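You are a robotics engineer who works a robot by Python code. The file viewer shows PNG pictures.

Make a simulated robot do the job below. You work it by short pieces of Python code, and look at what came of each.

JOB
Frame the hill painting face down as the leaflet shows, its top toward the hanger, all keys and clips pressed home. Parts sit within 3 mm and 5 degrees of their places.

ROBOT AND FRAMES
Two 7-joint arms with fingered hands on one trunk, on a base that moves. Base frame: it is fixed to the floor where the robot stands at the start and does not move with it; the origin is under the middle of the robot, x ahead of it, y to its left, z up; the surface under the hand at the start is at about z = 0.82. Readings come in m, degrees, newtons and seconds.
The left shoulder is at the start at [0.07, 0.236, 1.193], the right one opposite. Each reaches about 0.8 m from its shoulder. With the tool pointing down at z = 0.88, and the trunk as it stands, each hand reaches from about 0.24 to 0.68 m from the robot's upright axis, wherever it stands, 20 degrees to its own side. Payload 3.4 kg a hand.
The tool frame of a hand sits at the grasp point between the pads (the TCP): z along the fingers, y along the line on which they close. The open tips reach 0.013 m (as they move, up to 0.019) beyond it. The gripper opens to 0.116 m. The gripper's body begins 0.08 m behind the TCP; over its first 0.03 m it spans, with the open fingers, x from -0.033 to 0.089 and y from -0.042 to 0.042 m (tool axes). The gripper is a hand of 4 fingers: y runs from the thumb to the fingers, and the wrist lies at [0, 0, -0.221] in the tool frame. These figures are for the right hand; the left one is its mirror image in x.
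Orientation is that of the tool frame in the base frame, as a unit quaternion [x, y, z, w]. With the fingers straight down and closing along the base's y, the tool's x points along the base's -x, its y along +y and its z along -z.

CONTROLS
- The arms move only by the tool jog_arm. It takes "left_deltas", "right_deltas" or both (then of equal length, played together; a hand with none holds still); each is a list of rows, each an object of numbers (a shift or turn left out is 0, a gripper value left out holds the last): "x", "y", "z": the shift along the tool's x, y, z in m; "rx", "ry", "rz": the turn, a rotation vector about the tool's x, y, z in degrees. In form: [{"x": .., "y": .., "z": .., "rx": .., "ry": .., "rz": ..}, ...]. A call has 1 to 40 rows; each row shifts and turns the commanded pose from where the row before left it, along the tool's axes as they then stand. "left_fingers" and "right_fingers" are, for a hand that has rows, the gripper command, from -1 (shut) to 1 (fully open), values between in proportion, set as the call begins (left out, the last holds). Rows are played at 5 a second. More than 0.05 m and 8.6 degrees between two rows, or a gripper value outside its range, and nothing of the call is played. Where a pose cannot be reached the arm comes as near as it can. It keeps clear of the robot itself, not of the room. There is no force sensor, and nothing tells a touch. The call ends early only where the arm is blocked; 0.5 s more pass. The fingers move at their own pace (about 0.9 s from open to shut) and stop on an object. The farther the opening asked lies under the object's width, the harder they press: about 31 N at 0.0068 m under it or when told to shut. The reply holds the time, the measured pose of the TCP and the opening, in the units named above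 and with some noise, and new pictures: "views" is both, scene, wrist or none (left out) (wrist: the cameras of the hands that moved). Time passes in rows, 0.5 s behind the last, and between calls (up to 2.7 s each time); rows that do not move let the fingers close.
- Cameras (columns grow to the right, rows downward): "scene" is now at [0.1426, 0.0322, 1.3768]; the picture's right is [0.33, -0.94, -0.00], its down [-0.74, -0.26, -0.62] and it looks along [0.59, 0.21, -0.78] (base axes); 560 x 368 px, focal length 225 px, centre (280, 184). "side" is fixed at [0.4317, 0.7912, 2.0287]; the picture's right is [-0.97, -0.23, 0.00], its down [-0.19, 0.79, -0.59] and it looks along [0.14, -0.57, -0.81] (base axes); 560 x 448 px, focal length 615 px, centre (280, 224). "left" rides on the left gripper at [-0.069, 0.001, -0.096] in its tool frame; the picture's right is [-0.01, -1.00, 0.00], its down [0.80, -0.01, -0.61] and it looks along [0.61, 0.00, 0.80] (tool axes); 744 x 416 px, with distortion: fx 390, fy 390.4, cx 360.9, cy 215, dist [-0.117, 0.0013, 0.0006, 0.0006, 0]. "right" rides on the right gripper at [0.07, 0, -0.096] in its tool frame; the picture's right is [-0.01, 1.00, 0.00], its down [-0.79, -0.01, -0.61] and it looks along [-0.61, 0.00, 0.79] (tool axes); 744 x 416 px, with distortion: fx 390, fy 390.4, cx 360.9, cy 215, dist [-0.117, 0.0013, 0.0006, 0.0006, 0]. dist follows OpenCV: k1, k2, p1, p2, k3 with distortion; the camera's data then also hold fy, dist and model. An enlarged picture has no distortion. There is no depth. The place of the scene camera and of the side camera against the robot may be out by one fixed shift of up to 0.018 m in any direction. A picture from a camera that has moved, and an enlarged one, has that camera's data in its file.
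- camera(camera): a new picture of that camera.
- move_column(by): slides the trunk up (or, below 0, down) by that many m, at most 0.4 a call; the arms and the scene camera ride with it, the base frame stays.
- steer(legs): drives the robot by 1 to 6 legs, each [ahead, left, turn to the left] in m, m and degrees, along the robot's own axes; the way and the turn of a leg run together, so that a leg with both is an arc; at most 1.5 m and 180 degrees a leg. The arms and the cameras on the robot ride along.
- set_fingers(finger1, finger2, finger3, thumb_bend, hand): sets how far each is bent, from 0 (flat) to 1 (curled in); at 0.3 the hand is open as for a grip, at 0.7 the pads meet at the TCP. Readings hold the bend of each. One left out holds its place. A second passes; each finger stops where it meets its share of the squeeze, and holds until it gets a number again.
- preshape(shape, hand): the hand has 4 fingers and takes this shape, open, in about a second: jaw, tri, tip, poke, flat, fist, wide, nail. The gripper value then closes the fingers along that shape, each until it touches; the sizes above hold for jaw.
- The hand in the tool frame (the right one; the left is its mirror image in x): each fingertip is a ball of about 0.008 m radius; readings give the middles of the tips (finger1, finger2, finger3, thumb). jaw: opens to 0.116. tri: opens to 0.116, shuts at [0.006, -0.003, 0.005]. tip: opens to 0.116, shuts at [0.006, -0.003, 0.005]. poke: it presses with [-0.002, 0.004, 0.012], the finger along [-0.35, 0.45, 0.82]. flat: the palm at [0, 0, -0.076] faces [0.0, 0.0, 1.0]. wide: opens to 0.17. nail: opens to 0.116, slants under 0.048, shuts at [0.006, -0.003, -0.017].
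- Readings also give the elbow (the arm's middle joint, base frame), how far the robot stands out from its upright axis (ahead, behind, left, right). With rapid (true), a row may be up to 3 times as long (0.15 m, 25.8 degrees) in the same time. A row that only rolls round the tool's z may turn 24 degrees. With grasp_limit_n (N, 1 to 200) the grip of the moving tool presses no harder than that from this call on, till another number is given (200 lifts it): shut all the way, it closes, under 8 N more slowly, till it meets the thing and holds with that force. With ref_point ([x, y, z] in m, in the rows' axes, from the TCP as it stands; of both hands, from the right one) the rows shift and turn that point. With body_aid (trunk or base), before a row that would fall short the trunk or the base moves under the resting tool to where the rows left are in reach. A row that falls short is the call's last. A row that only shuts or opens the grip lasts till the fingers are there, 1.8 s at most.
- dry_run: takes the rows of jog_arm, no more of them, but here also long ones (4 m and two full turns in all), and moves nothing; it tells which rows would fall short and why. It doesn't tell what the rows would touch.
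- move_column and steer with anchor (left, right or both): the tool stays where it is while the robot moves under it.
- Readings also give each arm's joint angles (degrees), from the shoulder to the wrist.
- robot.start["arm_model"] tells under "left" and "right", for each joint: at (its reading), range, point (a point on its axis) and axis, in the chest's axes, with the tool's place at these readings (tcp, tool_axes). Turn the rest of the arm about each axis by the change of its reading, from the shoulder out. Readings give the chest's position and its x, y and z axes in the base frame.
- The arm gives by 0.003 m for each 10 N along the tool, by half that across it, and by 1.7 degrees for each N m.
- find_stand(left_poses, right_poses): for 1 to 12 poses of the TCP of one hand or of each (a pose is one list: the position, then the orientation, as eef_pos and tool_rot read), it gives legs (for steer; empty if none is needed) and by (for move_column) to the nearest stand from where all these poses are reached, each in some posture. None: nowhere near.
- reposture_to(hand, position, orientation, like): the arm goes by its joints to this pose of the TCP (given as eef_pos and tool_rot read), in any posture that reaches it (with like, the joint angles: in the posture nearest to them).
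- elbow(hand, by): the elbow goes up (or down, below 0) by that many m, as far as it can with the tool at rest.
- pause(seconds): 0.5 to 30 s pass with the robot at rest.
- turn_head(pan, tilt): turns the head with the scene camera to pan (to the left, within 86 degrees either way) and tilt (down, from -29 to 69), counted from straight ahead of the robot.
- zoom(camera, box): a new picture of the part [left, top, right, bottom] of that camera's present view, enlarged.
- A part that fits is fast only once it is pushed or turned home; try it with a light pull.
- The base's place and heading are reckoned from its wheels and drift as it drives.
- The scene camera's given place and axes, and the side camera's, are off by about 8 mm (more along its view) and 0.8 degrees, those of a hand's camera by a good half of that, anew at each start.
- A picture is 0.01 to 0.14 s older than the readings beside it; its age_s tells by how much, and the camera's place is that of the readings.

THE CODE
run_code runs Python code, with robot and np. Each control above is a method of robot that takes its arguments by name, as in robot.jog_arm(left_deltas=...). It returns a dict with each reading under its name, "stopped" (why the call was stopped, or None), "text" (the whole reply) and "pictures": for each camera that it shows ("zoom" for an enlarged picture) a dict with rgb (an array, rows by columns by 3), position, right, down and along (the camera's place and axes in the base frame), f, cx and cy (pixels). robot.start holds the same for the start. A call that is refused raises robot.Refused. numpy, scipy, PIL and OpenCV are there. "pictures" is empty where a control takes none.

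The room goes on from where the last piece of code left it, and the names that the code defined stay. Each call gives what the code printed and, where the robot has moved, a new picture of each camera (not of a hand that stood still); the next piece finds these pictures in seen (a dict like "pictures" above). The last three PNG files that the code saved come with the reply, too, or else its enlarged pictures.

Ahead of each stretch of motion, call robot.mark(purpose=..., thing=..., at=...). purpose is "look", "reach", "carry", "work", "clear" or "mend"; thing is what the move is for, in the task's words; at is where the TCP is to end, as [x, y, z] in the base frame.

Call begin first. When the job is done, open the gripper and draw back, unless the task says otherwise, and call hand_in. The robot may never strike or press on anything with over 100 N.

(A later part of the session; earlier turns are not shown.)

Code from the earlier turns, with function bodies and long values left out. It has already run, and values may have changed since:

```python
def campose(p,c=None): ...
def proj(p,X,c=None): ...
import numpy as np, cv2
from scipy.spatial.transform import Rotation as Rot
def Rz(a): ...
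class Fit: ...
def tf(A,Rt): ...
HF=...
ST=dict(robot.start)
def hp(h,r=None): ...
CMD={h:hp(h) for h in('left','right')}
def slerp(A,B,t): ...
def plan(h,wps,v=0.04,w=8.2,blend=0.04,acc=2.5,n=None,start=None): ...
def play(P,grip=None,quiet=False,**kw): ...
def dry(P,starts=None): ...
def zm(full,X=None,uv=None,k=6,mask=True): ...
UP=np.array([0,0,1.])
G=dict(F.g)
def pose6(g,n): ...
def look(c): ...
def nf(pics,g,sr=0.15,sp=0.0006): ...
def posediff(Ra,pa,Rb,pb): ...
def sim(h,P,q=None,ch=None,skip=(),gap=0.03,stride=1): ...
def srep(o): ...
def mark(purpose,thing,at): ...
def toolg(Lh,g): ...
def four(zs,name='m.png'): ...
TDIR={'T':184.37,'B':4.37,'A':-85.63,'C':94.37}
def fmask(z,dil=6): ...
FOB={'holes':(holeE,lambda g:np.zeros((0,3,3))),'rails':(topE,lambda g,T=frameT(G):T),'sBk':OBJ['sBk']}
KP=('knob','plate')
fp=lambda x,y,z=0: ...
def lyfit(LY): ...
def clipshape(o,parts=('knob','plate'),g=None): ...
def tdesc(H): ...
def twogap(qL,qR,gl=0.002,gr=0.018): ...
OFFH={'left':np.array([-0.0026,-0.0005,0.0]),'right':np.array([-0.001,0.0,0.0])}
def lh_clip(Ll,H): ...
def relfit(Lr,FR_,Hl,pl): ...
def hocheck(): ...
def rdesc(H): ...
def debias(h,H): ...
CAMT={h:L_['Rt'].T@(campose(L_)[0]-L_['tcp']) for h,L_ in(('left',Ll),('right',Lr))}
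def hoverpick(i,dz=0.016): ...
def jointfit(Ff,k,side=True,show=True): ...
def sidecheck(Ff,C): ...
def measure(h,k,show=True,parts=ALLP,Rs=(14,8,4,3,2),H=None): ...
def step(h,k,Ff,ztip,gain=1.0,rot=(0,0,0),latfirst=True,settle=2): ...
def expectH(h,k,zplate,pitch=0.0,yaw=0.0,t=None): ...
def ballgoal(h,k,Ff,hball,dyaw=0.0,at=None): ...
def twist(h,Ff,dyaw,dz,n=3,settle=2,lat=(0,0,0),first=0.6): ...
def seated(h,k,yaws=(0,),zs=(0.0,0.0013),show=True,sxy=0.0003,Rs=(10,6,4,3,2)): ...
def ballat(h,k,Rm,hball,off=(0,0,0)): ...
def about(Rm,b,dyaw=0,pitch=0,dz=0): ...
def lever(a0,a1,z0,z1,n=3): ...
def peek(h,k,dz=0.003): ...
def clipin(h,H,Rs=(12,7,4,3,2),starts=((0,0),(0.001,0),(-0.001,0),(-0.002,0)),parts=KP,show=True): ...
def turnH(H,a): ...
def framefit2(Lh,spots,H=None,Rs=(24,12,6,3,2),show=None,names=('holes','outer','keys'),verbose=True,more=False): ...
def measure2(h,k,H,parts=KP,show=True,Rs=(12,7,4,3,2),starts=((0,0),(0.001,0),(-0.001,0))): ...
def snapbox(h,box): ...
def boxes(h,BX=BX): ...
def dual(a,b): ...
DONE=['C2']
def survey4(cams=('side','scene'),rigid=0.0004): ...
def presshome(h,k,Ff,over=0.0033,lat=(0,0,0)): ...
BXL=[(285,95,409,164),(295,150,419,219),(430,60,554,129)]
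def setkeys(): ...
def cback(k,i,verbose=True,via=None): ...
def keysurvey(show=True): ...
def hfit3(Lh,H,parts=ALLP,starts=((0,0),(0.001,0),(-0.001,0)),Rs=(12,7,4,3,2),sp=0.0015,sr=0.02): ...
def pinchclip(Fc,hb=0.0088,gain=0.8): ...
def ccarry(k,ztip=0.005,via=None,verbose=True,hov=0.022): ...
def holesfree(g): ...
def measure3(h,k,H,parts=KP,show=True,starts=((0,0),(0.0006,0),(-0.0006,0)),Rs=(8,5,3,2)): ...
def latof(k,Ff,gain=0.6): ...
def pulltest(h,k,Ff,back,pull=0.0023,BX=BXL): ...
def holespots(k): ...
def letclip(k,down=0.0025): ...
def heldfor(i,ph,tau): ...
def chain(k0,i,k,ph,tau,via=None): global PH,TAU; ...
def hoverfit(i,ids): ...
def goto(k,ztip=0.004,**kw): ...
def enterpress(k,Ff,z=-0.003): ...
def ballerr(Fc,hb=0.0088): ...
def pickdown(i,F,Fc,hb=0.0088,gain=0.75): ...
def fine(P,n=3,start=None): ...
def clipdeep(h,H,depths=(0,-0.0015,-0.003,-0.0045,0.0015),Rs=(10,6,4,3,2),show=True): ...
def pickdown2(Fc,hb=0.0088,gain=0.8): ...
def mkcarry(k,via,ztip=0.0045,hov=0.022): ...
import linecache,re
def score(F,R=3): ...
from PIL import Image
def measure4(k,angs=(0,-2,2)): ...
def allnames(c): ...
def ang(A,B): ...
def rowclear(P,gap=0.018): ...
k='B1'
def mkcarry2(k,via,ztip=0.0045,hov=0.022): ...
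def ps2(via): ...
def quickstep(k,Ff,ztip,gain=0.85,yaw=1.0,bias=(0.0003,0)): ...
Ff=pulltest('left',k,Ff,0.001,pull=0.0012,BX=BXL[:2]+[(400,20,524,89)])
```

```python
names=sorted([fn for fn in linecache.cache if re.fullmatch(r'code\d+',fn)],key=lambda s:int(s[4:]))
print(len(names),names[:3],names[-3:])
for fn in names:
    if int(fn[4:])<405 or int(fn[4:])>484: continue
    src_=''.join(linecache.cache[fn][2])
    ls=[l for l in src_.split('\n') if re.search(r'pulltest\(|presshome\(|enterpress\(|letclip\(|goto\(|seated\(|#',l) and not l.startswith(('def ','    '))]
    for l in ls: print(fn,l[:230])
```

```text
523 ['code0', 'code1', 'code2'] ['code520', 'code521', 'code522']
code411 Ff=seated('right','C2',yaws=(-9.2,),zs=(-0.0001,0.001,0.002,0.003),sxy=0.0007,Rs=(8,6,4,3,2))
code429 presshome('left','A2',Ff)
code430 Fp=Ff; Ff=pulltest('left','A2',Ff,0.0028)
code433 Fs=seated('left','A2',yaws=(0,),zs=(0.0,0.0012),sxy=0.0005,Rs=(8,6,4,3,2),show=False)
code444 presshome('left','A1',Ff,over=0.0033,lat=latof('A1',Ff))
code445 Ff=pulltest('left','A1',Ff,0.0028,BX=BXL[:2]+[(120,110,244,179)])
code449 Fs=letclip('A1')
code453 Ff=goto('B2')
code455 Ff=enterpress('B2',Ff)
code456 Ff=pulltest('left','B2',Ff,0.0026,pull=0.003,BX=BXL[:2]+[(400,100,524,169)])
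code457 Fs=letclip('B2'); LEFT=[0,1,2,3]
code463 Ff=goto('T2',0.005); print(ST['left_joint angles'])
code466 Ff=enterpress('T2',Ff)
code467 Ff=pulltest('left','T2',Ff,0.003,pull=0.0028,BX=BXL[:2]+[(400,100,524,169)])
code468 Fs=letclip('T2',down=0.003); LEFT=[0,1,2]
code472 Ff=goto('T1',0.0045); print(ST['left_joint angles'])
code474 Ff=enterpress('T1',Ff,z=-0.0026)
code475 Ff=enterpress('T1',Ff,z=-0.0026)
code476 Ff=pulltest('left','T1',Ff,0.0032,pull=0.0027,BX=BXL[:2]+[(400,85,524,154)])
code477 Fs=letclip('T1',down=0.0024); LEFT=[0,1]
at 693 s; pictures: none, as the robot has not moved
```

```python
tot=0
for fn in names:
    n_=int(fn[4:])
    if n_<372 or n_>433: continue
    src_=''.join(linecache.cache[fn][2])
    if 'play(' in src_ or 'presshome(' in src_ or 'step(' in src_:
        ls=[l for l in src_.split('\n') if re.search(r'play\(|presshome\(|pulltest\(|step\(|mark\(',l)]
        for l in ls: print(fn,l[:260]); tot+=1
print(tot)
```

```text
code372 play({'right':[w]*2},{'right':-1},quiet=True,grasp_limit_n=6); print(err('right'),ST['right_fingertips'],ST['time_s'])
code372 play({'right':[w]},{'right':-1},quiet=True,grasp_limit_n=6); print(err('right'),ST['right_fingertips'],ST['left_fingertips'],ST['time_s'])
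code376 mark('carry','clip',wi[0])
code376 play({'left':PL,'right':PR+[PR[-1]]*2},{'left':gv(0.018)},quiet=True); print(err('left'),err('right'),ST['right_fingertips'],ST['right_joint angles'],ST['time_s'])
code380 def step(h,k,Ff,ztip,gain=1.0,rot=(0,0,0),latfirst=True,settle=2):
code380     P=([f(0.6,fr0*0.5,slerp(Rm,R2,0.6)),f(1,fr0,R2)] if latfirst else [])+[f(1,(1+fr0)/2,R2),f(1,1,R2)]; play({h:P+[P[-1]]*settle},quiet=True); print('step',(lat*1000).round(2),round(dz*1000,2),ST[h+'_fingertips'],ST['time_s'])
code380 CMD['right']=(Ff.t,Ff.Rt); step('right','C2',Ff,-0.0013,rot=(0,0.6,1)); Ff=measure('right','C2')
code383 mark('carry','first clip into its hole on the right rail',CMD['right'][0]-UP*0.003)
code383 step('right','C2',Ff,-0.0047,gain=0.5,latfirst=False)
code384 step('right','C2',Ff,-0.0067,gain=0.7,latfirst=False)
code385 mark('work','press the first clip home',tgt)
code385 play({'right':[(p,Rm),(p,Rm),(p+UP*0.006,Rm),(tgt,Rm),(tgt,Rm)]},{'right':gv(0.018)},quiet=True)
code388 mark('work','turn the first clip square and press it home',w1[0])
code388 play({'right':[w0,w0,((w0[0]+w1[0])/2,w0[1]),w1,w1]},{'right':-1},quiet=True,grasp_limit_n=10)
code389     play({h:P+[P[-1]]*settle},quiet=True); print('twist',dyaw,dz,ST[h+'_fingertips'],ST['time_s'],'give',((hp(h)[0]+OFFH[h]-CMD[h][0])*1000).round(1))
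code393 mark('mend','first clip, to turn its tongue square',w[0])
code393 play({'right':P+[P[-1]]},{'right':gv(0.018)},quiet=True); print(ST['right_fingertips'],ST['time_s'])
code395 mark('mend','first clip, to turn its tongue square',tgt)
code395 play({'right':[((p+tgt)/2,Rm),(tgt,Rm),(tgt,Rm)]},quiet=True)
code396 play({'right':[q,q,q]},{'right':-1},quiet=True,grasp_limit_n=6); print(ST['right_fingertips'],ST['time_s'])
code397 p,Rm=CMD['right']; mark('mend','first clip, to free it and set it square',p+UP*0.003)
code397 play({'right':[(p,Rm),(p+UP*0.0015,Rm),(p+UP*0.0035,Rm),(p+UP*0.0035,Rm)]},{'right':-1},quiet=True,grasp_limit_n=12); print(ST['right_fingertips'],ST['time_s'])
code398 play({'right':[(p-UP*0.002,Rm),q,q]},{'right':-1},quiet=True,grasp_limit_n=25); print(ST['right_fingertips'],ST['time_s'])
code400 mark('mend','first clip, to lever it out and set it square',w[0])
code400 play({'right':P+[P[-1]]*2},{'right':gv(0.018)},quiet=True); print(ST['right_fingertips'],ST['time_s'])
code401 p,Rm=CMD['right']; q=(p+UP*(0.0093-0.0139),Rm); mark('mend','first clip, to lever it out and set it square',q[0])
code401 play({'right':[q,q]},quiet=True)
code401 play({'right':[q,q]},{'right':-1},quiet=True,grasp_limit_n=25); print(ST['right_fingertips'],ST['time_s'])
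code402     P=[about(LV[0],LV[1],0,-(a0+(a1-a0)*t),z0+(z1-z0)*t**2) for t in np.linspace(0,1,n+1)[1:]]; play({'right':P+[P[-1]]},quiet=True); print(ST['right_fingertips'],ST['time_s'],posediff(CMD['right'][1],CMD['right'][0],*hp('right')[::-1]))
code404 mark('mend','first clip, to lever it out and set it square',w[0]); BALLF=np.array([-0.019,0,0.005]); BALL=BALLN
code404 play({'right':P+[P[-1]]*2},{'right':gv(0.018)},quiet=True); print(ST['right_fingertips'],ST['time_s'])
code406 q=(p+d,Rm); mark('mend','first clip, to lever it out and set it square',q[0])
code406 play({'right':[(p+d*[0.8,0.8,0.4],Rm),(p+d*[1,1,0.85],Rm),q,q]},quiet=True); print(ST['right_fingertips'],ST['time_s'])
code407 play({'right':[q,q]},quiet=True)
code407 play({'right':[q,q]},{'right':-1},quiet=True,grasp_limit_n=22); print(ST['right_fingertips'],ST['time_s'],posediff(CMD['right'][1],CMD['right'][0],*hp('right')[::-1]))
code408 q=about(LV[0],LV[1]); play({'right':[q,q,q]},{'right':-1},quiet=True,grasp_limit_n=28); print(ST['right_fingertips'],ST['time_s'],posediff(CMD['right'][1],CMD['right'][0],*hp('right')[::-1]))
code409 play({'right':[(p,Rm),q,q]},{'right':gv(0.0135)},quiet=True); print(ST['right_fingertips'])
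code410 play({'right':[q,q,q]},{'right':-1},quiet=True,grasp_limit_n=28); print(ST['right_fingertips'])
code414 b=LV[1]; mark('mend','first clip, lifted and turned square',about(LV[0],b,9.3,-1,0.0065)[0])
code414 play({'right':P+[P[-1]]*2},{'right':-1},quiet=True,grasp_limit_n=9); print(ST['right_fingertips'],ST['time_s'])
code415 mark('mend','first clip, pressed home square',CMD['right'][0]-UP*0.004)
code415 step('right','C2',Ff,-0.0070,gain=0.8,latfirst=True,settle=1)
code416 p,Rm=CMD['right']; mark('work','press the first clip home',p-UP*0.002); print(posediff(CMD['right'][1],CMD['right'][0],*hp('right')[::-1]))
code416 play({'right':[(p-UP*0.002,Rm),(p-UP*0.0045,Rm),(p-UP*0.0045,Rm)]},quiet=True); print(ST['right_fingertips'],ST['time_s'],posediff(CMD['right'][1],CMD['right'][0],*hp('right')[::-1]))
code417 p,Rm=CMD['right']; mark('work','try the first clip with a light pull',p+UP*0.005)
code417 play({'right':[(p+UP*0.003,Rm),(p+UP*0.0055,Rm),(p+UP*0.0055,Rm)]},quiet=True); print(ST['right_fingertips'],ST['time_s'],posediff(CMD['right'][1],CMD['right'][0],*hp('right')[::-1]))
code418 play({'right':[(p+UP*0.0015,Rm)]*2},quiet=True); print(ST['right_fingertips'],ST['time_s'],posediff(CMD['right'][1],CMD['right'][0],*hp('right')[::-1]))
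code420 p,Rm=CMD['right']; mark('clear','first clip',(0.384,-0.303,1.248))
code420 play({'right':[(p-UP*0.003,Rm)]},quiet=True); p,Rm=CMD['right']
code420 mark('reach','second clip',w[0])
code420 play({'left':PL,'right':PR},{'right':gv(0.02)},quiet=True); print(ST['left_fingertips'],ST['time_s'])
code421 play({'left':[q,q,q]},{'left':-1},quiet=True,grasp_limit_n=7); print(ST['left_fingertips'],ST['time_s'])
code426 P=ccarry('A2',0.004); mark('carry','second clip to its hole on the left rail',P[-1][0])
code426 play({'left':P+[P[-1]]*2},quiet=True); print(ST['left_fingertips'],ST['time_s'])
code427 step('left','A2',Ff,0.0010,gain=1.0,rot=(0,0,1),settle=1)
code428 step('left','A2',Ff,-0.0030,gain=0.8,settle=1)
code429 def presshome(h,k,Ff,over=0.0033,lat=(0,0,0)):
code429     p,Rm=CMD[h]; d=Ff.plate[2]/1000; mark('work','press the clip home',p-UP*d); r0=hp(h)[0]-p
code429     play({h:P+[P[-1]]},quiet=True); print('pressed',ST[h+'_fingertips'],ST['time_s'],'give',((hp(h)[0]-CMD[h][0]-r0)*1000).round(1))
code429 presshome('left','A2',Ff)
code430 def pulltest(h,k,Ff,back,pull=0.0026,BX=BXL):
code430     A0=boxes(h,BX); p,Rm=CMD[h]; mark('work','try the clip with a light pull',p+UP*(back+pull)); z0=Ff.plate[2]
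code430     play({h:[(p+UP*back,Rm),(p+UP*(back+pull),Rm),(p+UP*(back+pull),Rm)]},quiet=True); print('pulled',ST[h+'_fingertips'],ST['time_s']); A1=boxes(h,BX)
code430 Fp=Ff; Ff=pulltest('left','A2',Ff,0.0028)
code433 p,Rm=CMD['left']; mark('clear','second clip',p+UP*0.012); DONE.append('A2')
code433 play({'left':[(p-UP*0.0025,Rm)]},quiet=True); p,Rm=CMD['left']
code433 play({'left':[(p,Rm),(p+UP*0.005,Rm),(p+UP*0.014,Rm)]},{'left':gv(0.018)},quiet=True); print(ST['left_fingertips'],ST['time_s'])
67
at 693 s; pictures: none, as the robot has not moved
```

```python
p,Rm=CMD['left']; print(p.round(3))
def lproj(p,Rm,X):
    c=np.array([-0.069,0.001,-0.096]); x=Rm.T@(X-p)-c; r_=np.array([-0.01,-1,0]); d_=np.array([0.8,-0.01,-0.61]); a_=np.array([0.61,0,0.8])
    u,v=x@r_/(x@a_),x@d_/(x@a_); s=1-0.117*(u*u+v*v); return round(360.9+390*u*s),round(215+390*v*s),round(float(np.linalg.norm(x)),3)
for tp in [p,(0.37,0.0,0.93),(0.37,0.02,0.94),(0.36,0.03,0.96)]:
    tp=np.array(tp); print(tp.round(3),{k_:lproj(tp,Rm,HF[k_](G)) for k_ in DONE})
print('open tips',[lproj(p,Rm,p+Rm@np.array(t_)) for t_ in[(-0.019,0.066,0.005),(0.019,0.066,0.005),(-0.019,-0.066,0.005),(0.019,-0.066,0.005)]])
```

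```text
[ 0.344 -0.     0.872]
[ 0.344 -0.     0.872] {'C2': (176, 177, 0.174), 'A2': (572, 338, 0.318), 'A1': (675, 264, 0.263), 'B2': (649, 174, 0.19), 'T2': (301, 340, 0.291), 'T1': (457, 358, 0.32), 'C1': (197, 292, 0.25), 'B1': (366, 105, 0.134)}
[0.37 0.   0.93] {'C2': (216, 54, 0.202), 'A2': (572, 253, 0.328), 'A1': (663, 161, 0.284), 'B2': (630, 53, 0.224), 'T2': (315, 255, 0.296), 'T1': (462, 277, 0.326), 'C1': (221, 194, 0.262), 'B1': (386, -25, 0.177)}
[0.37 0.02 0.94] {'C2': (182, 35, 0.216), 'A2': (547, 237, 0.321), 'A1': (634, 140, 0.275), 'B2': (590, 28, 0.22), 'T2': (291, 239, 0.3), 'T1': (439, 262, 0.322), 'C1': (195, 176, 0.272), 'B1': (340, -48, 0.186)}
[0.36 0.03 0.96] {'C2': (176, 31, 0.24), 'A2': (522, 222, 0.332), 'A1': (598, 128, 0.285), 'B2': (547, 22, 0.233), 'T2': (280, 224, 0.32), 'T1': (421, 247, 0.337), 'C1': (190, 163, 0.294), 'B1': (316, -43, 0.208)}
open tips [(142, 141, 0.13), (175, 238, 0.149), (583, 145, 0.131), (547, 242, 0.15)]
at 693 s; pictures: none, as the robot has not moved
```

```python
p,Rm=CMD['left']; tgt=np.array([0.368,-0.004,0.922]); P=[(p+UP*0.022+(tgt-p)*[0.2,0.2,0],Rm),(p+(tgt-p)*[0.7,0.7,0.85],Rm),(tgt,Rm)]
print(srep(sim('left',P,gap=0.116)),dry({'left':P}))
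mark('clear','the finished frame',tgt); play({'left':P},{'left':1},quiet=True); print(ST['left_fingertips'],ST['time_s'],ST.get('stopped'))
Lh=look('left'); zs_={k_:zm(Lh,HF[k_](G)+Rz(np.radians(TDIR[k_[0]]))@[0.008,0,0.005],k=8,mask=False) for k_ in['C1','C2','T1','T2']}
four([zs_[k_]['rgb'] for k_ in zs_])
```

```text
({'e': 0.0, 'self': 0.046, 'lim': 5.298}, [4.0, 27.0, -54.0, 130.0, 8.0, -110.0, 9.0]) every row is in reach
[[-0.0192, 0.0656, 0.0046], [0.0186, 0.0661, 0.0053], [0.0184, -0.065, 0.0043], [-0.0193, -0.066, 0.0051]] 694.5 None
at 694 s; pictures: scene, left, side, t.png, m.png
```

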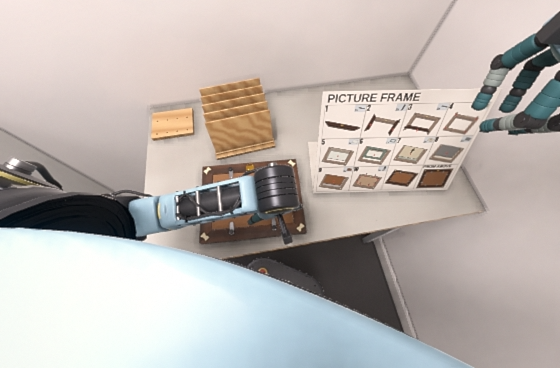

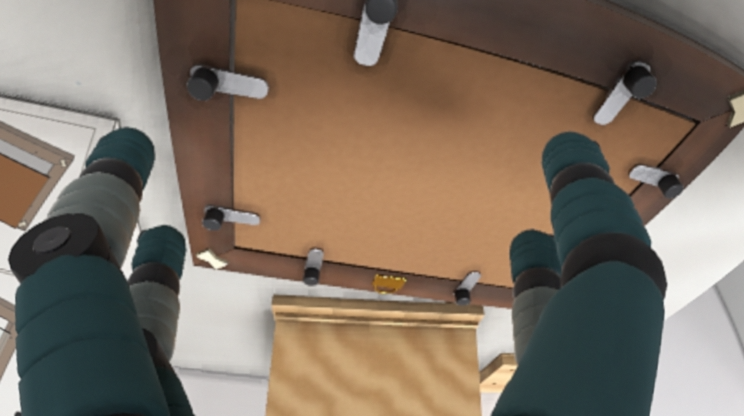

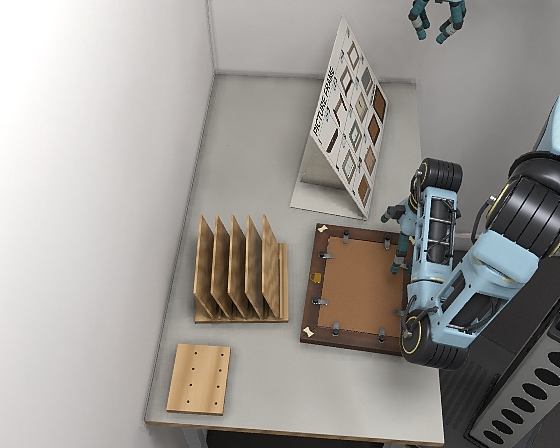

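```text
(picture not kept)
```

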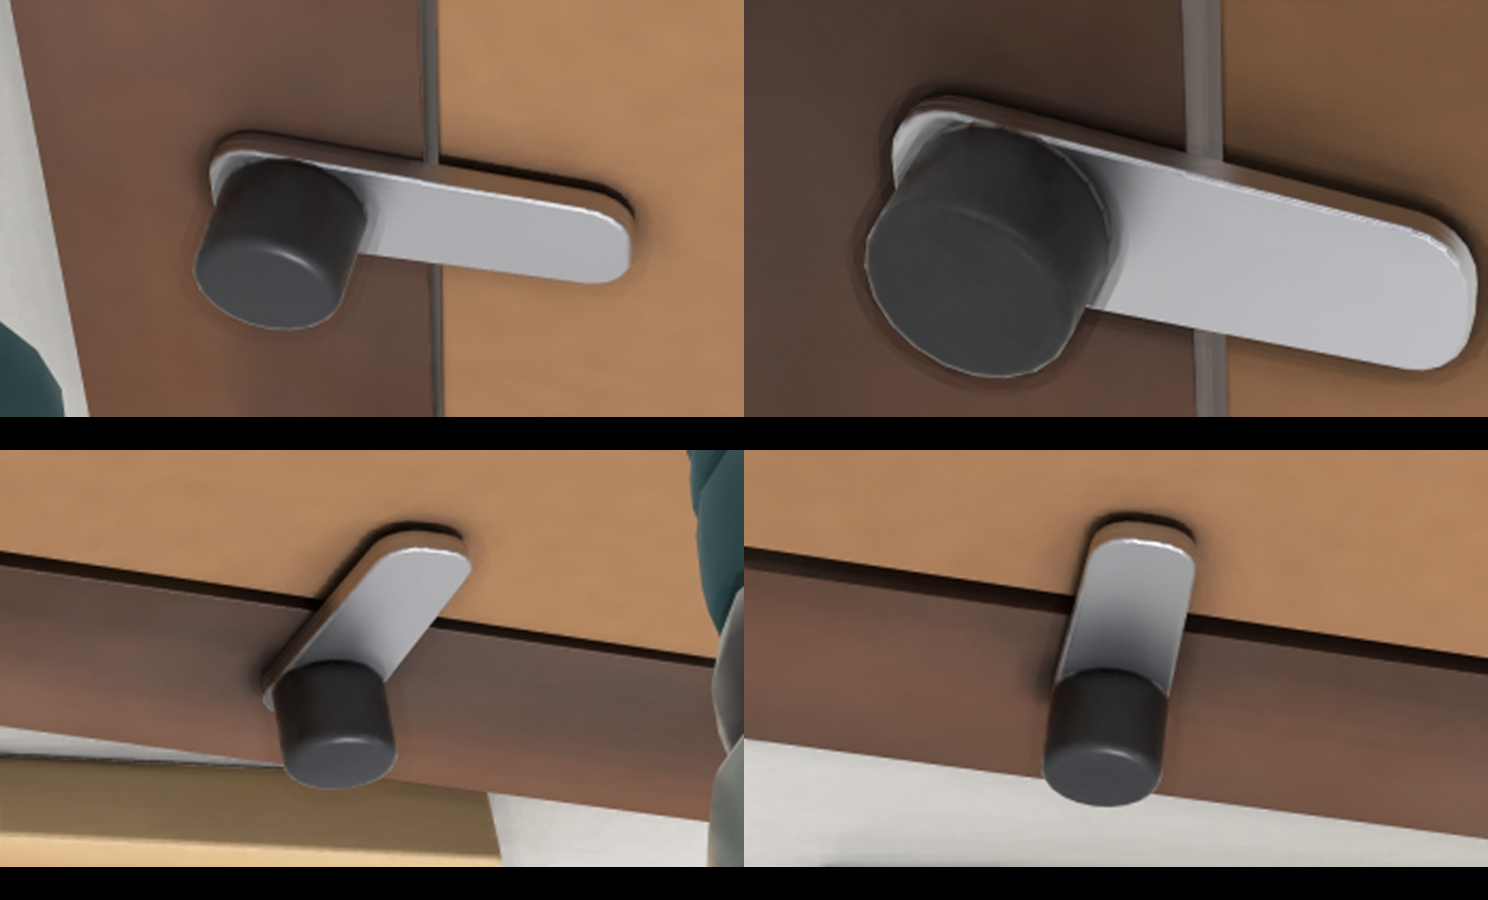

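```python
def stack(k_,off,kk=14,n=3):
    X=HF[k_](G)+Rz(np.radians(TDIR[k_[0]]))@np.array(off); z=zm(Lh,X,k=kk,mask=False); acc=z['rgb'].astype(float)
    for _ in range(n-1): acc+=zm(Lh,X,k=kk,mask=False)['rgb']
    return (255*(acc/n/255)**0.55).astype(np.uint8)
four([stack('C1',[0.008,0.005,0]),stack('T1',[0.008,-0.005,0]),stack('A1',[0.008,-0.005,0],kk=12),stack('B2',[0.008,-0.005,0],kk=10)])
```

```text
at 694 s; pictures: t.png, m.png
```

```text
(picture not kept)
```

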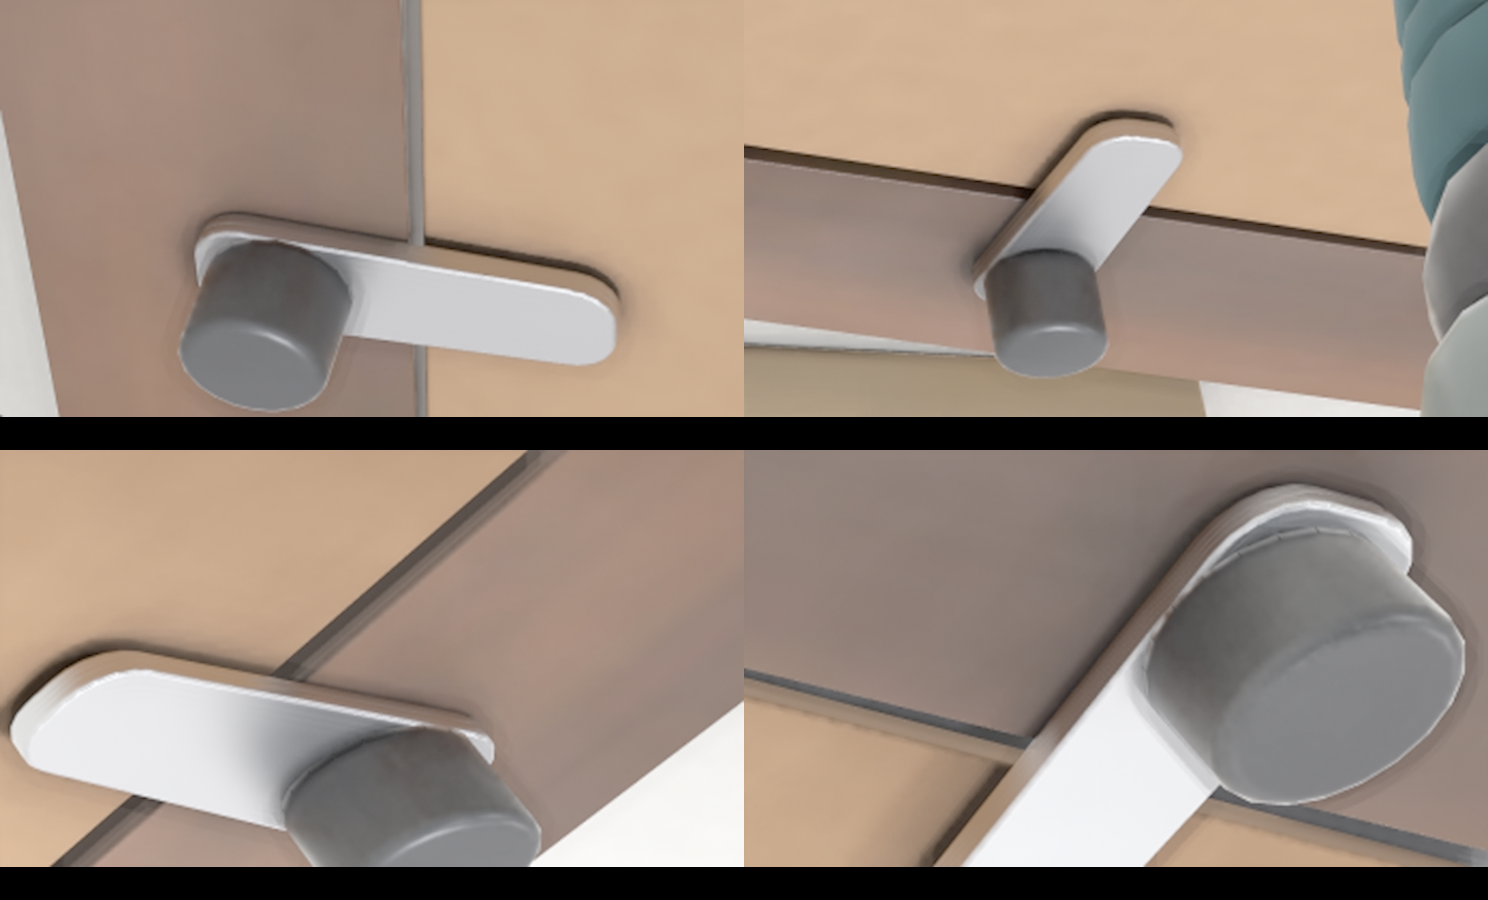

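```python
print(list(FOB.keys()))
def allclips(keys,cam='left'):
    Lh=look(cam)
    spots=[(HF[k_](G),4.5) for k_ in keys]+[(fp(104,-134,0),5),(fp(-104,134,0),5),(fp(0,-140,0),4),(fp(110,0,0),4)]
    vs=[]
    for X,kk in spots:
        u,v=proj(Lh,X)[0]
        if 0<u<744 and 0<v<416: vs.append((fmask(zm(Lh,X,k=kk,mask=False),dil=4),['outer','keys','rails']))
    key=f"n{Lh['pid']}_"; r0=hp(cam)[0]+OFFH[cam]; out=[]
    for p_ in (CMD[cam][0],r0):
        g=dict(G); fr=nf([Lh],g,0.3,0.002); pri={a_:0. for a_ in fr}
        for i_ in range(3): g[key+str(i_+3)]=(p_-Lh['tcp'])[i_]; pri[key+str(i_+3)]=(r0-Lh['tcp'])[i_]
        F=Fit(g,fr,FOB,vs,prior=pri); F.run((14,8,5,3,2),step=7); F.sc=score(F); F.t,F.Rt=toolg(Lh,F.g); out.append(F)
    out.sort(key=lambda F:-F.sc); Ff=out[0]; print('frame',[round(f.sc) for f in out],posediff(CMD[cam][1],CMD[cam][0],Ff.Rt,Ff.t))
    toL=lambda R_,p_:(Lh['Rt']@Ff.Rt.T@R_,Lh['tcp']+Lh['Rt']@Ff.Rt.T@(p_-Ff.t)); o=campose(Lh)[0]; ims=[]
    for k_ in keys:
        Rg=Rz(np.radians(TDIR[k_[0]])); X=HF[k_](G); R0,p0=toL(Rg,X); z=zm(Lh,p0+R0@[0.009,0,0.004],k=6,mask=False)
        sh=clipshape(R0.T@(o-p0),KP); ob={'H':(lambda g:tf(sh[0](g),pose6(g,'H')),lambda g:tf(sh[1](g),pose6(g,'H')))}
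        gg=dict(G); gg.update(HR0=R0,Hrx=0.,Hry=0.,Hrz=0.,Hpx=p0[0],Hpy=p0[1],Hpz=p0[2])
        F=Fit(gg,{'Hrx':0.01,'Hry':0.01,'Hrz':0.05,'Hpx':0.002,'Hpy':0.002,'Hpz':0.00002},ob,[(z,['H'])]); F.run((12,8,5,3,2),step=4); Ro,po=pose6(F.g,'H')
        Ro,po=Ff.Rt@Lh['Rt'].T@Ro,Ff.t+Ff.Rt@Lh['Rt'].T@(po-Lh['tcp']); ray=Rg.T@(Ff.t+Ff.Rt@CAMT[cam]-X)
        print(k_,'as if flush: (in,side,up)',(Rg.T@(po-X)*1000).round(2),'rpy',np.degrees(Rot.from_matrix(Rg.T@Ro).as_rotvec()).round(1),'1 mm high would read',(-ray[:2]/ray[2]).round(2),round(score(F))); ims.append(np.array(F.draw(z,['H'],scale=1)))
    four(ims[:4])
allclips(['C1','C2','T1','T2','A1','B2'])
```

```text
['holes', 'rails', 'sBk', 'keys', 'outer']
frame [668, 668] (array([-0.74,  0.31,  0.53]), array([ 0.25,  0.13, -0.15]))
C1 as if flush: (in,side,up) [-0.1  -0.23 -0.  ] rpy [-0.5 -0.  -0.2] 1 mm high would read [-0.33 -1.25] 68
C2 as if flush: (in,side,up) [-0.15  0.    0.  ] rpy [-0.2 -0.2 -0.3] 1 mm high would read [-0.33 -0.65] 85
T1 as if flush: (in,side,up) [-0.74 -0.49 -0.  ] rpy [-0.2  0.4  1.3] 1 mm high would read [-1.57 -0.86] 63
T2 as if flush: (in,side,up) [-0.44  0.27 -0.  ] rpy [-0.1  0.1  0.1] 1 mm high would read [-1.57 -0.11] 65
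A1 as if flush: (in,side,up) [-0.41  0.58  0.  ] rpy [ 0.4  0.1 -0.5] 1 mm high would read [-1.29  0.64] 77
B2 as if flush: (in,side,up) [0.17 0.33 0.  ] rpy [ 0.2  0.  -0.6] 1 mm high would read [0.33 0.86] 107
at 694 s; pictures: t.png, m.png
```

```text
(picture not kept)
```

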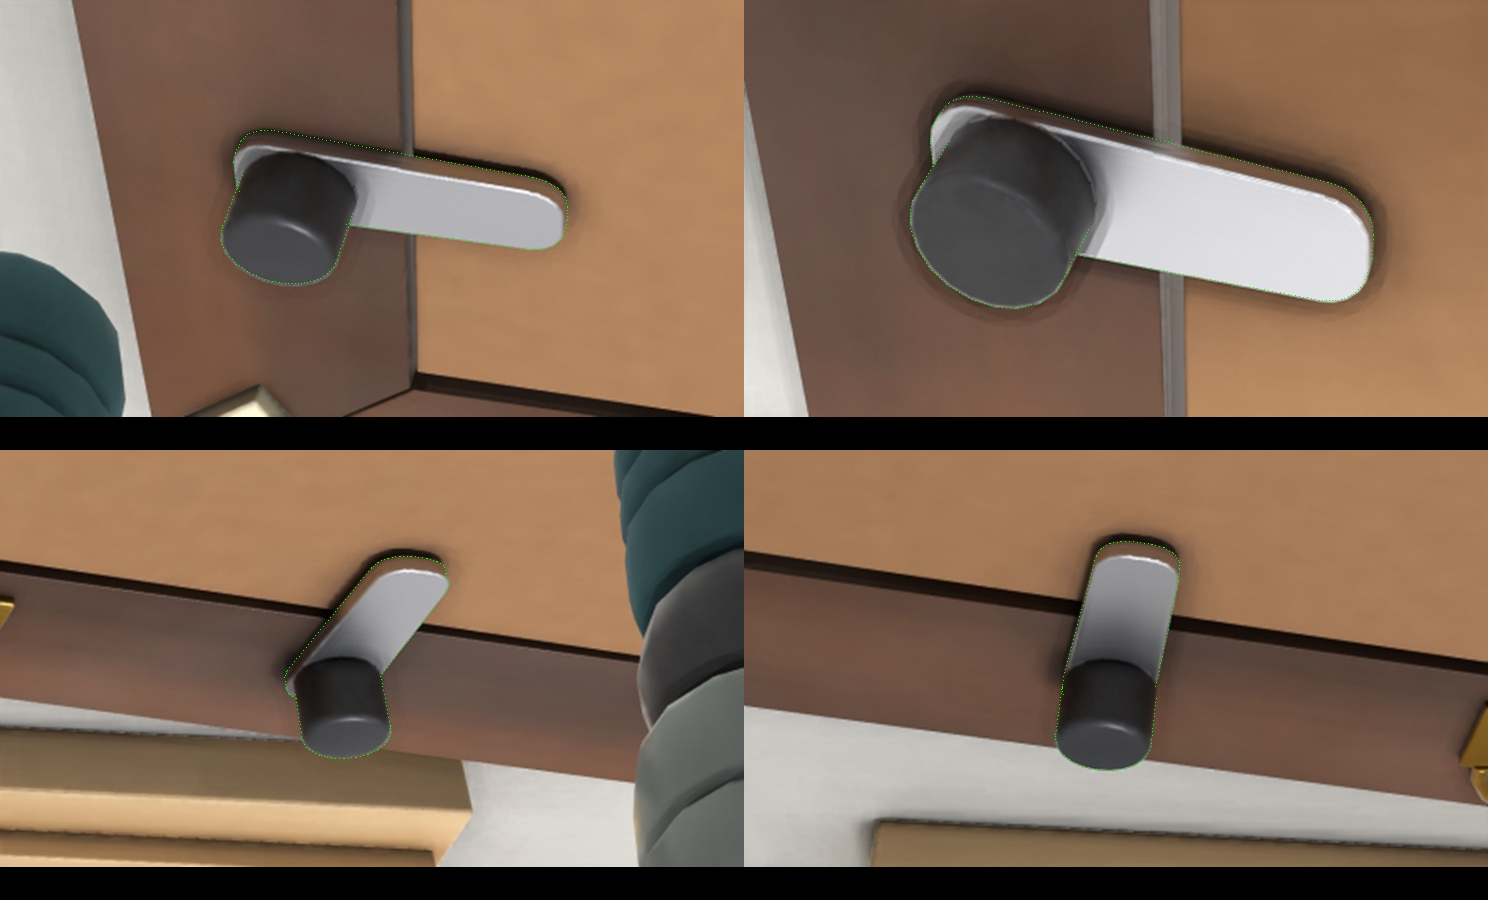

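```python
from scipy.ndimage import map_coordinates
from PIL import ImageDraw
def clipview(k_,cam='left',n=4):
    Lh=look(cam); Rg=Rz(np.radians(TDIR[k_[0]])); X=HF[k_](G); o=campose(Lh)[0]
    p0=X+(Lh['tcp']-(CMD[cam][0]+[-0.0007,0.0003,0.0005])); z=zm(Lh,p0+Rg@[0.011,0,0.003],k=6,mask=False)
    sh=clipshape(Rg.T@(o-p0),KP); ob={'H':(lambda g:tf(sh[0](g),pose6(g,'H')),lambda g:tf(sh[1](g),pose6(g,'H')))}
    gg=dict(G); gg.update(HR0=Rg,Hrx=0.,Hry=0.,Hrz=0.,Hpx=p0[0],Hpy=p0[1],Hpz=p0[2])
    F=Fit(gg,{'Hrx':0.01,'Hry':0.01,'Hrz':0.05,'Hpx':0.002,'Hpy':0.002,'Hpz':0.00002},ob,[(z,['H'])]); F.run((16,10,5,3,2),step=4); Ro,po=pose6(F.g,'H')
    acc=z['rgb'].astype(float)
    for _ in range(n-1): acc+=zm(Lh,p0+Rg@[0.011,0,0.003],k=6,mask=False)['rgb']
    acc/=n; oc=Ro.T@(o-po); sd=np.sign(oc[1]); xs=np.arange(-0.008,0.030,0.00005); hs=np.arange(0.004,-0.003,-0.00005)
    XX,HH=np.meshgrid(xs,hs); Pw=np.stack([XX,0*XX+sd*G['cPw'],HH],-1).reshape(-1,3)@Ro.T+po; uv=proj(z,Pw)
    im=np.stack([map_coordinates(acc[...,c],[uv[:,1],uv[:,0]],order=1) for c in range(3)],-1).reshape(len(hs),len(xs),3)
    print(k_,round(score(F)),'camera from clip',(oc*1000).round(0)); return im
ims=[]
for k_ in ['C2','C1','T1','A1','B2']:
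    im=clipview(k_); im=im/np.percentile(im[100:,:380].mean(-1),70)*130; a_=Image.fromarray(np.clip(im,0,255).astype(np.uint8)).resize((1520,280)); d_=ImageDraw.Draw(a_); d_.text((5,5),k_,fill=(255,255,0))
    for hh in (0.0025,0,-0.001): d_.line([(0,(0.004-hh)/0.000025),(40,(0.004-hh)/0.000025)],fill=(0,255,0)); d_.line([(1480,(0.004-hh)/0.000025),(1520,(0.004-hh)/0.000025)],fill=(0,255,0))
    ims.append(np.array(a_))
Image.fromarray(np.concatenate(ims,0)).save('v.png')
```

```text
C2 79 camera from clip [ 53. 103. 159.]
C1 67 camera from clip [ 52. 199. 161.]
T1 59 camera from clip [252. 131. 161.]
A1 81 camera from clip [ 206. -100.  160.]
B2 112 camera from clip [ -52. -137.  159.]
at 694 s; pictures: t.png, v.png
```

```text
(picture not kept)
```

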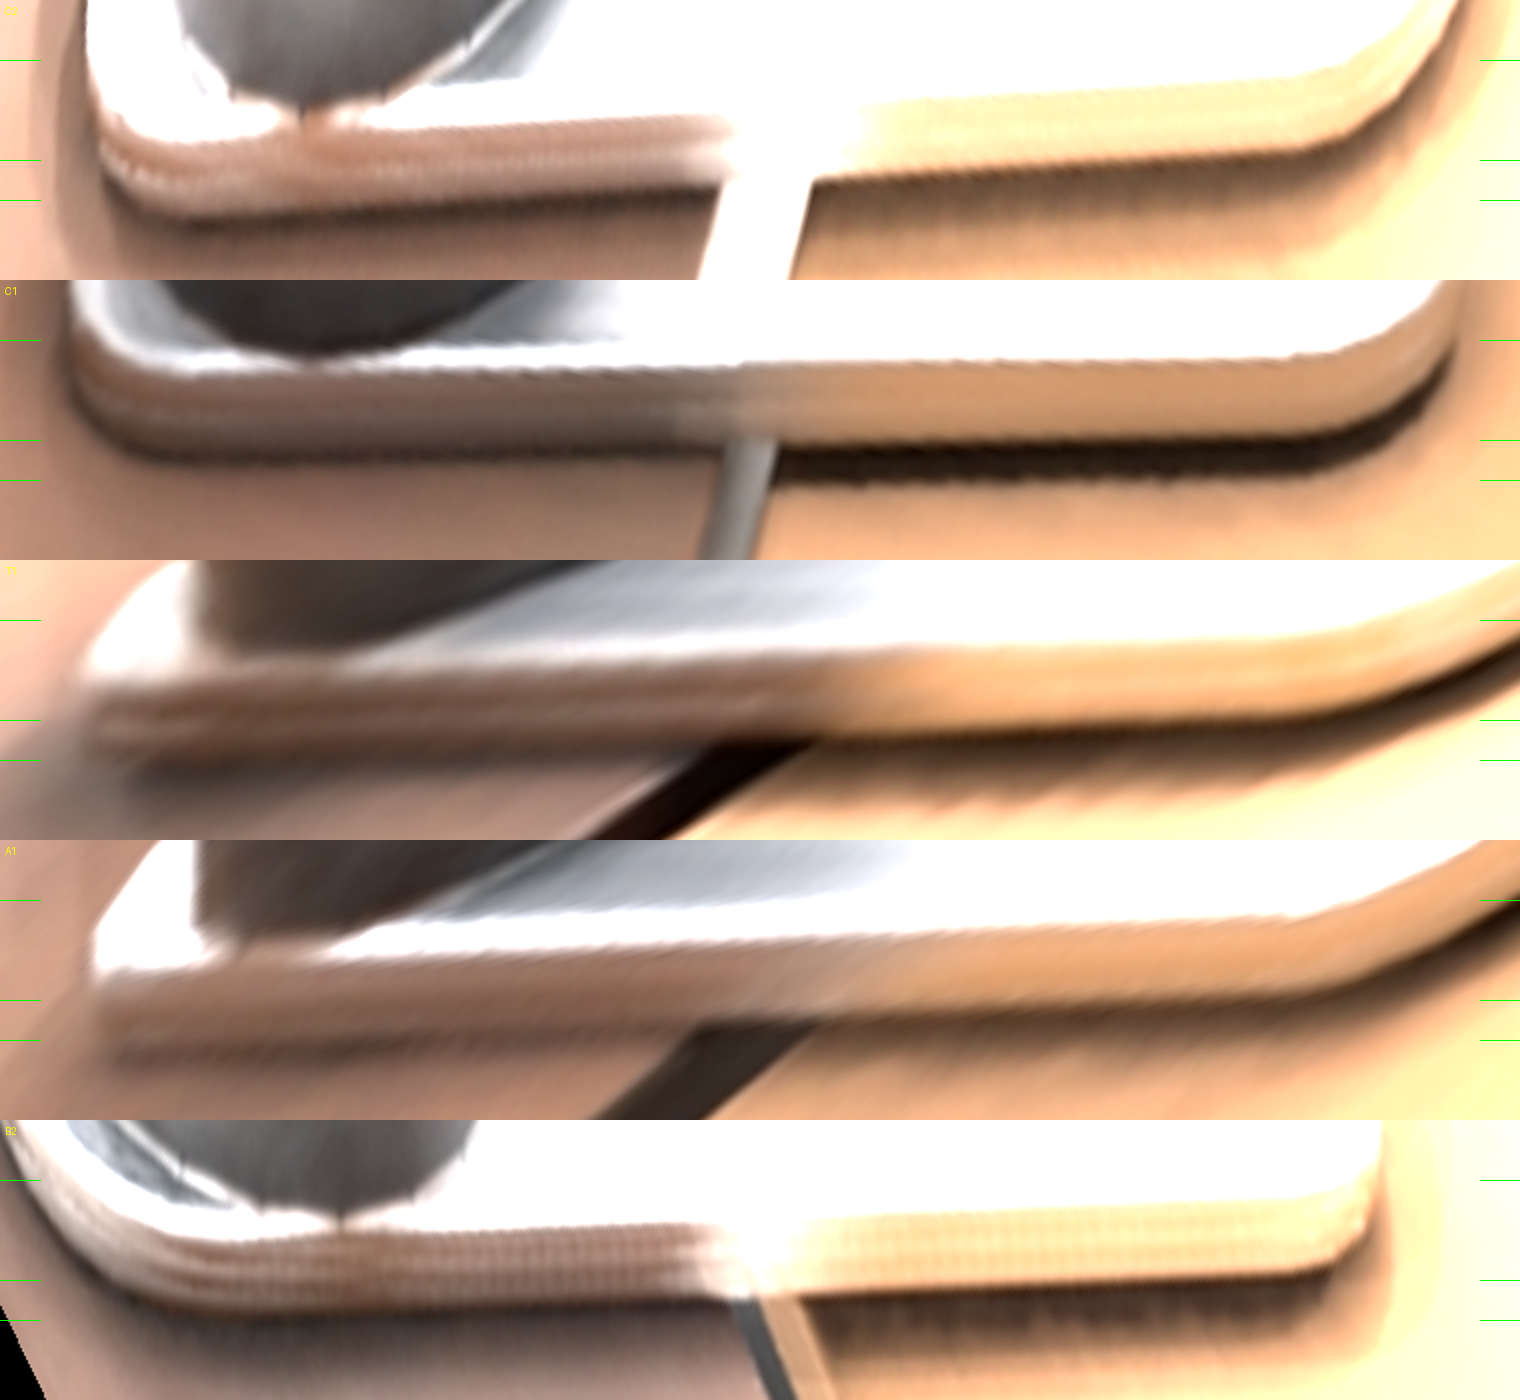

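```python
p,Rm=CMD['left']; print({k_:v_ for k_,v_ in robot.start.items() if 'left' in k_ and ('pos' in k_ or 'rot' in k_)})
for park in ((0.40,0.30,1.0),(0.42,0.36,0.98),(0.40,0.26,1.05),(0.44,0.40,1.0),(0.42,0.2,1.08),(0.38,0.30,0.96),(0.36,0.34,1.1)):
    for yw in (0,35):
        P=plan('left',[(np.array(park),Rz(np.radians(yw))@Rm)],v=0.048,w=8.4,blend=0.05); o=sim('left',P,gap=0.116)
        print(park,yw,len(P),srep(o),'j2 max',o['Q'][:,1].max().round())
```

```text
{'left_eef_pos': [0.4969, 0.305, 1.0864], 'left_tool_rot': [0.0, 1.0, -0.001, -0.001]}
(0.4, 0.3, 1.0) 0 10 ({'e': 0.049, 'self': 0.057, 'lim': 0.0}, [-56.0, 24.0, 47.0, 144.0, 49.0, -93.0, -54.0]) j2 max 48.0
(0.4, 0.3, 1.0) 35 10 ({'e': 0.043, 'self': 0.06, 'lim': 0.0}, [-66.0, 43.0, 46.0, 144.0, 51.0, -90.0, -0.0]) j2 max 56.0
(0.42, 0.36, 0.98) 0 11 ({'e': 0.031, 'self': 0.06, 'lim': 0.0}, [-63.0, 23.0, 52.0, 140.0, 50.0, -83.0, -60.0]) j2 max 51.0
(0.42, 0.36, 0.98) 35 11 ({'e': 0.026, 'self': 0.061, 'lim': 0.0}, [-66.0, 31.0, 50.0, 141.0, 46.0, -86.0, -15.0]) j2 max 50.0
(0.4, 0.26, 1.05) 0 9 ({'e': 0.067, 'self': 0.056, 'lim': 0.0}, [-66.0, 51.0, 58.0, 144.0, 70.0, -92.0, -31.0]) j2 max 65.0
(0.4, 0.26, 1.05) 35 9 ({'e': 0.061, 'self': 0.061, 'lim': 0.0}, [-66.0, 64.0, 55.0, 144.0, 70.0, -97.0, 16.0]) j2 max 76.0
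(0.44, 0.4, 1.0) 0 12 ({'e': 0.031, 'self': 0.061, 'lim': 0.0}, [-64.0, 29.0, 61.0, 134.0, 59.0, -84.0, -63.0]) j2 max 51.0
(0.44, 0.4, 1.0) 35 12 ({'e': 0.027, 'self': 0.062, 'lim': 0.0}, [-65.0, 33.0, 58.0, 135.0, 53.0, -88.0, -21.0]) j2 max 51.0
(0.42, 0.2, 1.08) 0 8 ({'e': 0.058, 'self': 0.063, 'lim': 0.0}, [-66.0, 80.0, 61.0, 144.0, 80.0, -92.0, -5.0]) j2 max 82.0
(0.42, 0.2, 1.08) 35 8 ({'e': 0.048, 'self': 0.065, 'lim': 0.0}, [-21.0, 87.0, 16.0, 144.0, 81.0, -98.0, 38.0]) j2 max 87.0
(0.38, 0.3, 0.96) 0 9 ({'e': 0.04, 'self': 0.056, 'lim': 0.0}, [-47.0, -0.0, 42.0, 144.0, 30.0, -95.0, -75.0]) j2 max 50.0
(0.38, 0.3, 0.96) 35 9 ({'e': 0.035, 'self': 0.058, 'lim': 0.0}, [-61.0, 28.0, 34.0, 144.0, 34.0, -89.0, -10.0]) j2 max 49.0
(0.36, 0.34, 1.1) 0 11 ({'e': 0.092, 'self': 0.049, 'lim': 0.0}, [-66.0, 23.0, 84.0, 144.0, 83.0, -103.0, -63.0]) j2 max 61.0
(0.36, 0.34, 1.1) 35 11 ({'e': 0.088, 'self': 0.052, 'lim': 0.0}, [-66.0, 32.0, 81.0, 144.0, 79.0, -108.0, -20.0]) j2 max 74.0
at 694 s; pictures: none, as the robot has not moved
```

```python
Rs0=Rot.from_quat([0,1,0,0]).as_matrix(); print(ang(Rm,Rs0))
for park in ((0.49,0.30,1.0),(0.497,0.305,1.086),(0.48,0.25,1.04),(0.47,0.2,1.05),(0.46,0.38,0.98),(0.46,0.15,1.05)):
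    for yw in (17,):
        Rp=Rz(np.radians(yw))@Rs0; pk=np.array(park)
        P=plan('left',[(p+(pk-p)*[0.75,0.35,0.45],slerp(Rm,Rp,0.8)),(pk,Rp)],v=0.048,w=8.4,blend=0.08); o=sim('left',P,gap=0.116)
        print(park,yw,len(P),srep(o),'j2 max',o['Q'][:,1].max().round(),dry({'left':P})[:60])
```

```text
162.48508215612446
(0.49, 0.3, 1.0) 17 24 ({'e': 0.0, 'self': 0.066, 'lim': 0.0}, [-25.0, 34.0, 35.0, 128.0, 46.0, -115.0, 127.0]) j2 max 35.0 every row is in reach
(0.497, 0.305, 1.086) 17 25 ({'e': 0.0, 'self': 0.066, 'lim': 0.0}, [-34.0, 54.0, 48.0, 130.0, 71.0, -115.0, 141.0]) j2 max 54.0 every row is in reach
(0.48, 0.25, 1.04) 17 24 ({'e': 0.0, 'self': 0.066, 'lim': 0.011}, [-26.0, 46.0, 31.0, 136.0, 59.0, -115.0, 147.0]) j2 max 46.0 every row is in reach
(0.47, 0.2, 1.05) 17 24 ({'e': 0.0, 'self': 0.066, 'lim': 0.0}, [-18.0, 51.0, 19.0, 140.0, 62.0, -115.0, 160.0]) j2 max 51.0 every row is in reach
(0.46, 0.38, 0.98) 17 25 ({'e': 0.0, 'self': 0.066, 'lim': 0.074}, [-30.0, 24.0, 50.0, 124.0, 42.0, -113.0, 107.0]) j2 max 31.0 every row is in reach
(0.46, 0.15, 1.05) 17 24 ({'e': 0.002, 'self': 0.066, 'lim': 0.004}, [-5.0, 53.0, 1.0, 141.0, 62.0, -115.0, 172.0]) j2 max 53.0 every row is in reach
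at 694 s; pictures: scene, side
```

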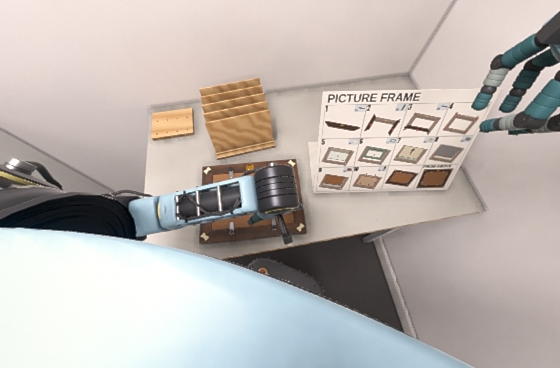

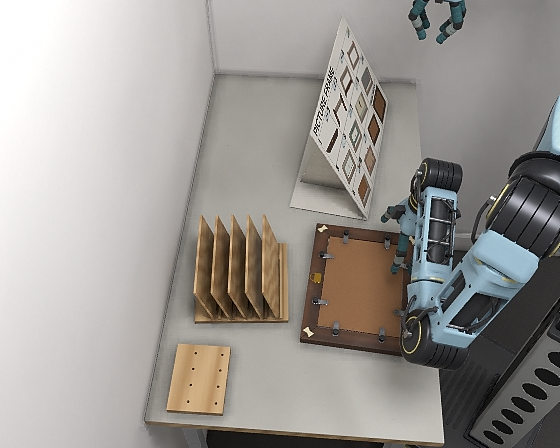

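```python
Rp0=Rz(np.radians(197))@Rs0; print(ang(Rm,Rp0))
for park in ((0.49,0.30,1.0),(0.497,0.305,1.06),(0.48,0.25,1.04),(0.47,0.2,1.05),(0.46,0.38,0.98),(0.48,0.33,0.98)):
    for yw in (0,25):
        Rp=Rz(np.radians(yw))@Rp0; pk=np.array(park)
        P=plan('left',[(p+(pk-p)*[0.75,0.35,0.45],slerp(Rm,Rp,0.7)),(pk,Rp)],v=0.048,w=8.4,blend=0.08); o=sim('left',P,gap=0.116)
        print(park,yw,len(P),srep(o),'j2 max',o['Q'][:,1].max().round(),dry({'left':P})[:60])
```

```text
11.313869105554456
(0.49, 0.3, 1.0) 0 10 ({'e': 0.0, 'self': 0.07, 'lim': 5.585}, [-48.0, 54.0, 41.0, 128.0, 64.0, -95.0, -39.0]) j2 max 63.0 every row is in reach
(0.49, 0.3, 1.0) 25 10 ({'e': 0.0, 'self': 0.07, 'lim': 5.406, 'dP': 0.076}, [-40.0, 49.0, 38.0, 128.0, 60.0, -101.0, -17.0]) j2 max 53.0 every row is in reach
(0.497, 0.305, 1.06) 0 11 ({'e': 0.0, 'self': 0.069, 'lim': 4.404}, [-36.0, 52.0, 46.0, 130.0, 68.0, -111.0, -41.0]) j2 max 59.0 every row is in reach
(0.497, 0.305, 1.06) 25 11 ({'e': 0.0, 'self': 0.07, 'lim': 0.0}, [-30.0, 48.0, 43.0, 130.0, 64.0, -115.0, -18.0]) j2 max 49.0 every row is in reach
(0.48, 0.25, 1.04) 0 9 ({'e': 0.0, 'self': 0.07, 'lim': 4.957}, [-34.0, 54.0, 34.0, 136.0, 65.0, -107.0, -29.0]) j2 max 58.0 every row is in reach
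(0.48, 0.25, 1.04) 25 9 ({'e': 0.0, 'self': 0.071, 'lim': 0.728}, [-26.0, 46.0, 31.0, 136.0, 60.0, -114.0, -8.0]) j2 max 48.0 every row is in reach
(0.47, 0.2, 1.05) 0 9 ({'e': 0.0, 'self': 0.07, 'lim': 2.236}, [-19.0, 54.0, 19.0, 140.0, 64.0, -113.0, -19.0]) j2 max 54.0 every row is in reach
(0.47, 0.2, 1.05) 25 9 ({'e': 0.0, 'self': 0.07, 'lim': 0.0}, [-18.0, 52.0, 19.0, 140.0, 63.0, -115.0, 5.0]) j2 max 52.0 every row is in reach
(0.46, 0.38, 0.98) 0 11 ({'e': 0.0, 'self': 0.068, 'lim': 0.446}, [-66.0, 47.0, 55.0, 124.0, 67.0, -86.0, -54.0]) j2 max 69.0 every row is in reach
(0.46, 0.38, 0.98) 25 11 ({'e': 0.0, 'self': 0.068, 'lim': 4.579}, [-60.0, 44.0, 53.0, 124.0, 64.0, -90.0, -31.0]) j2 max 59.0 every row is in reach
(0.48, 0.33, 0.98) 0 11 ({'e': 0.0, 'self': 0.069, 'lim': 5.69}, [-57.0, 52.0, 46.0, 126.0, 65.0, -89.0, -44.0]) j2 max 67.0 every row is in reach
(0.48, 0.33, 0.98) 25 11 ({'e': 0.0, 'self': 0.069, 'lim': 5.525}, [-50.0, 48.0, 43.0, 126.0, 61.0, -94.0, -22.0]) j2 max 56.0 every row is in reach
at 694 s; pictures: scene, side
```

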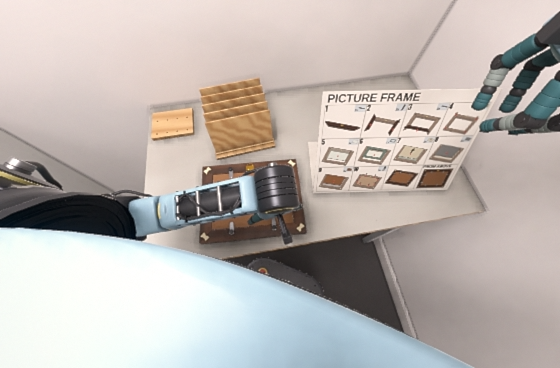

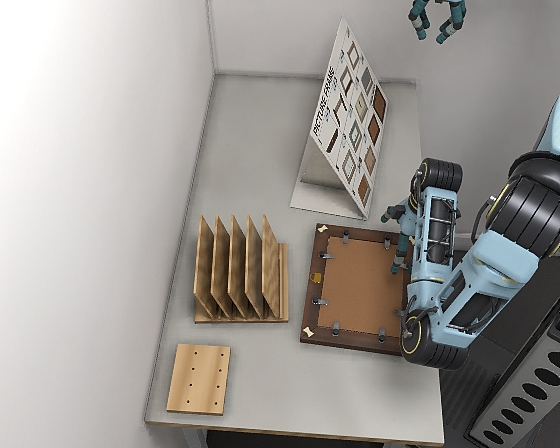

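```python
a_=robot.zoom(camera='scene',box=[315,150,400,200])['pictures']['zoom']['rgb']; b_=robot.zoom(camera='scene',box=[378,150,463,200])['pictures']['zoom']['rgb']
Image.fromarray(np.concatenate([a_,b_],0)).resize((a_.shape[1]*2,a_.shape[0]*4),Image.BICUBIC).save('v.png')
```

```text
at 694 s; pictures: v.png
```

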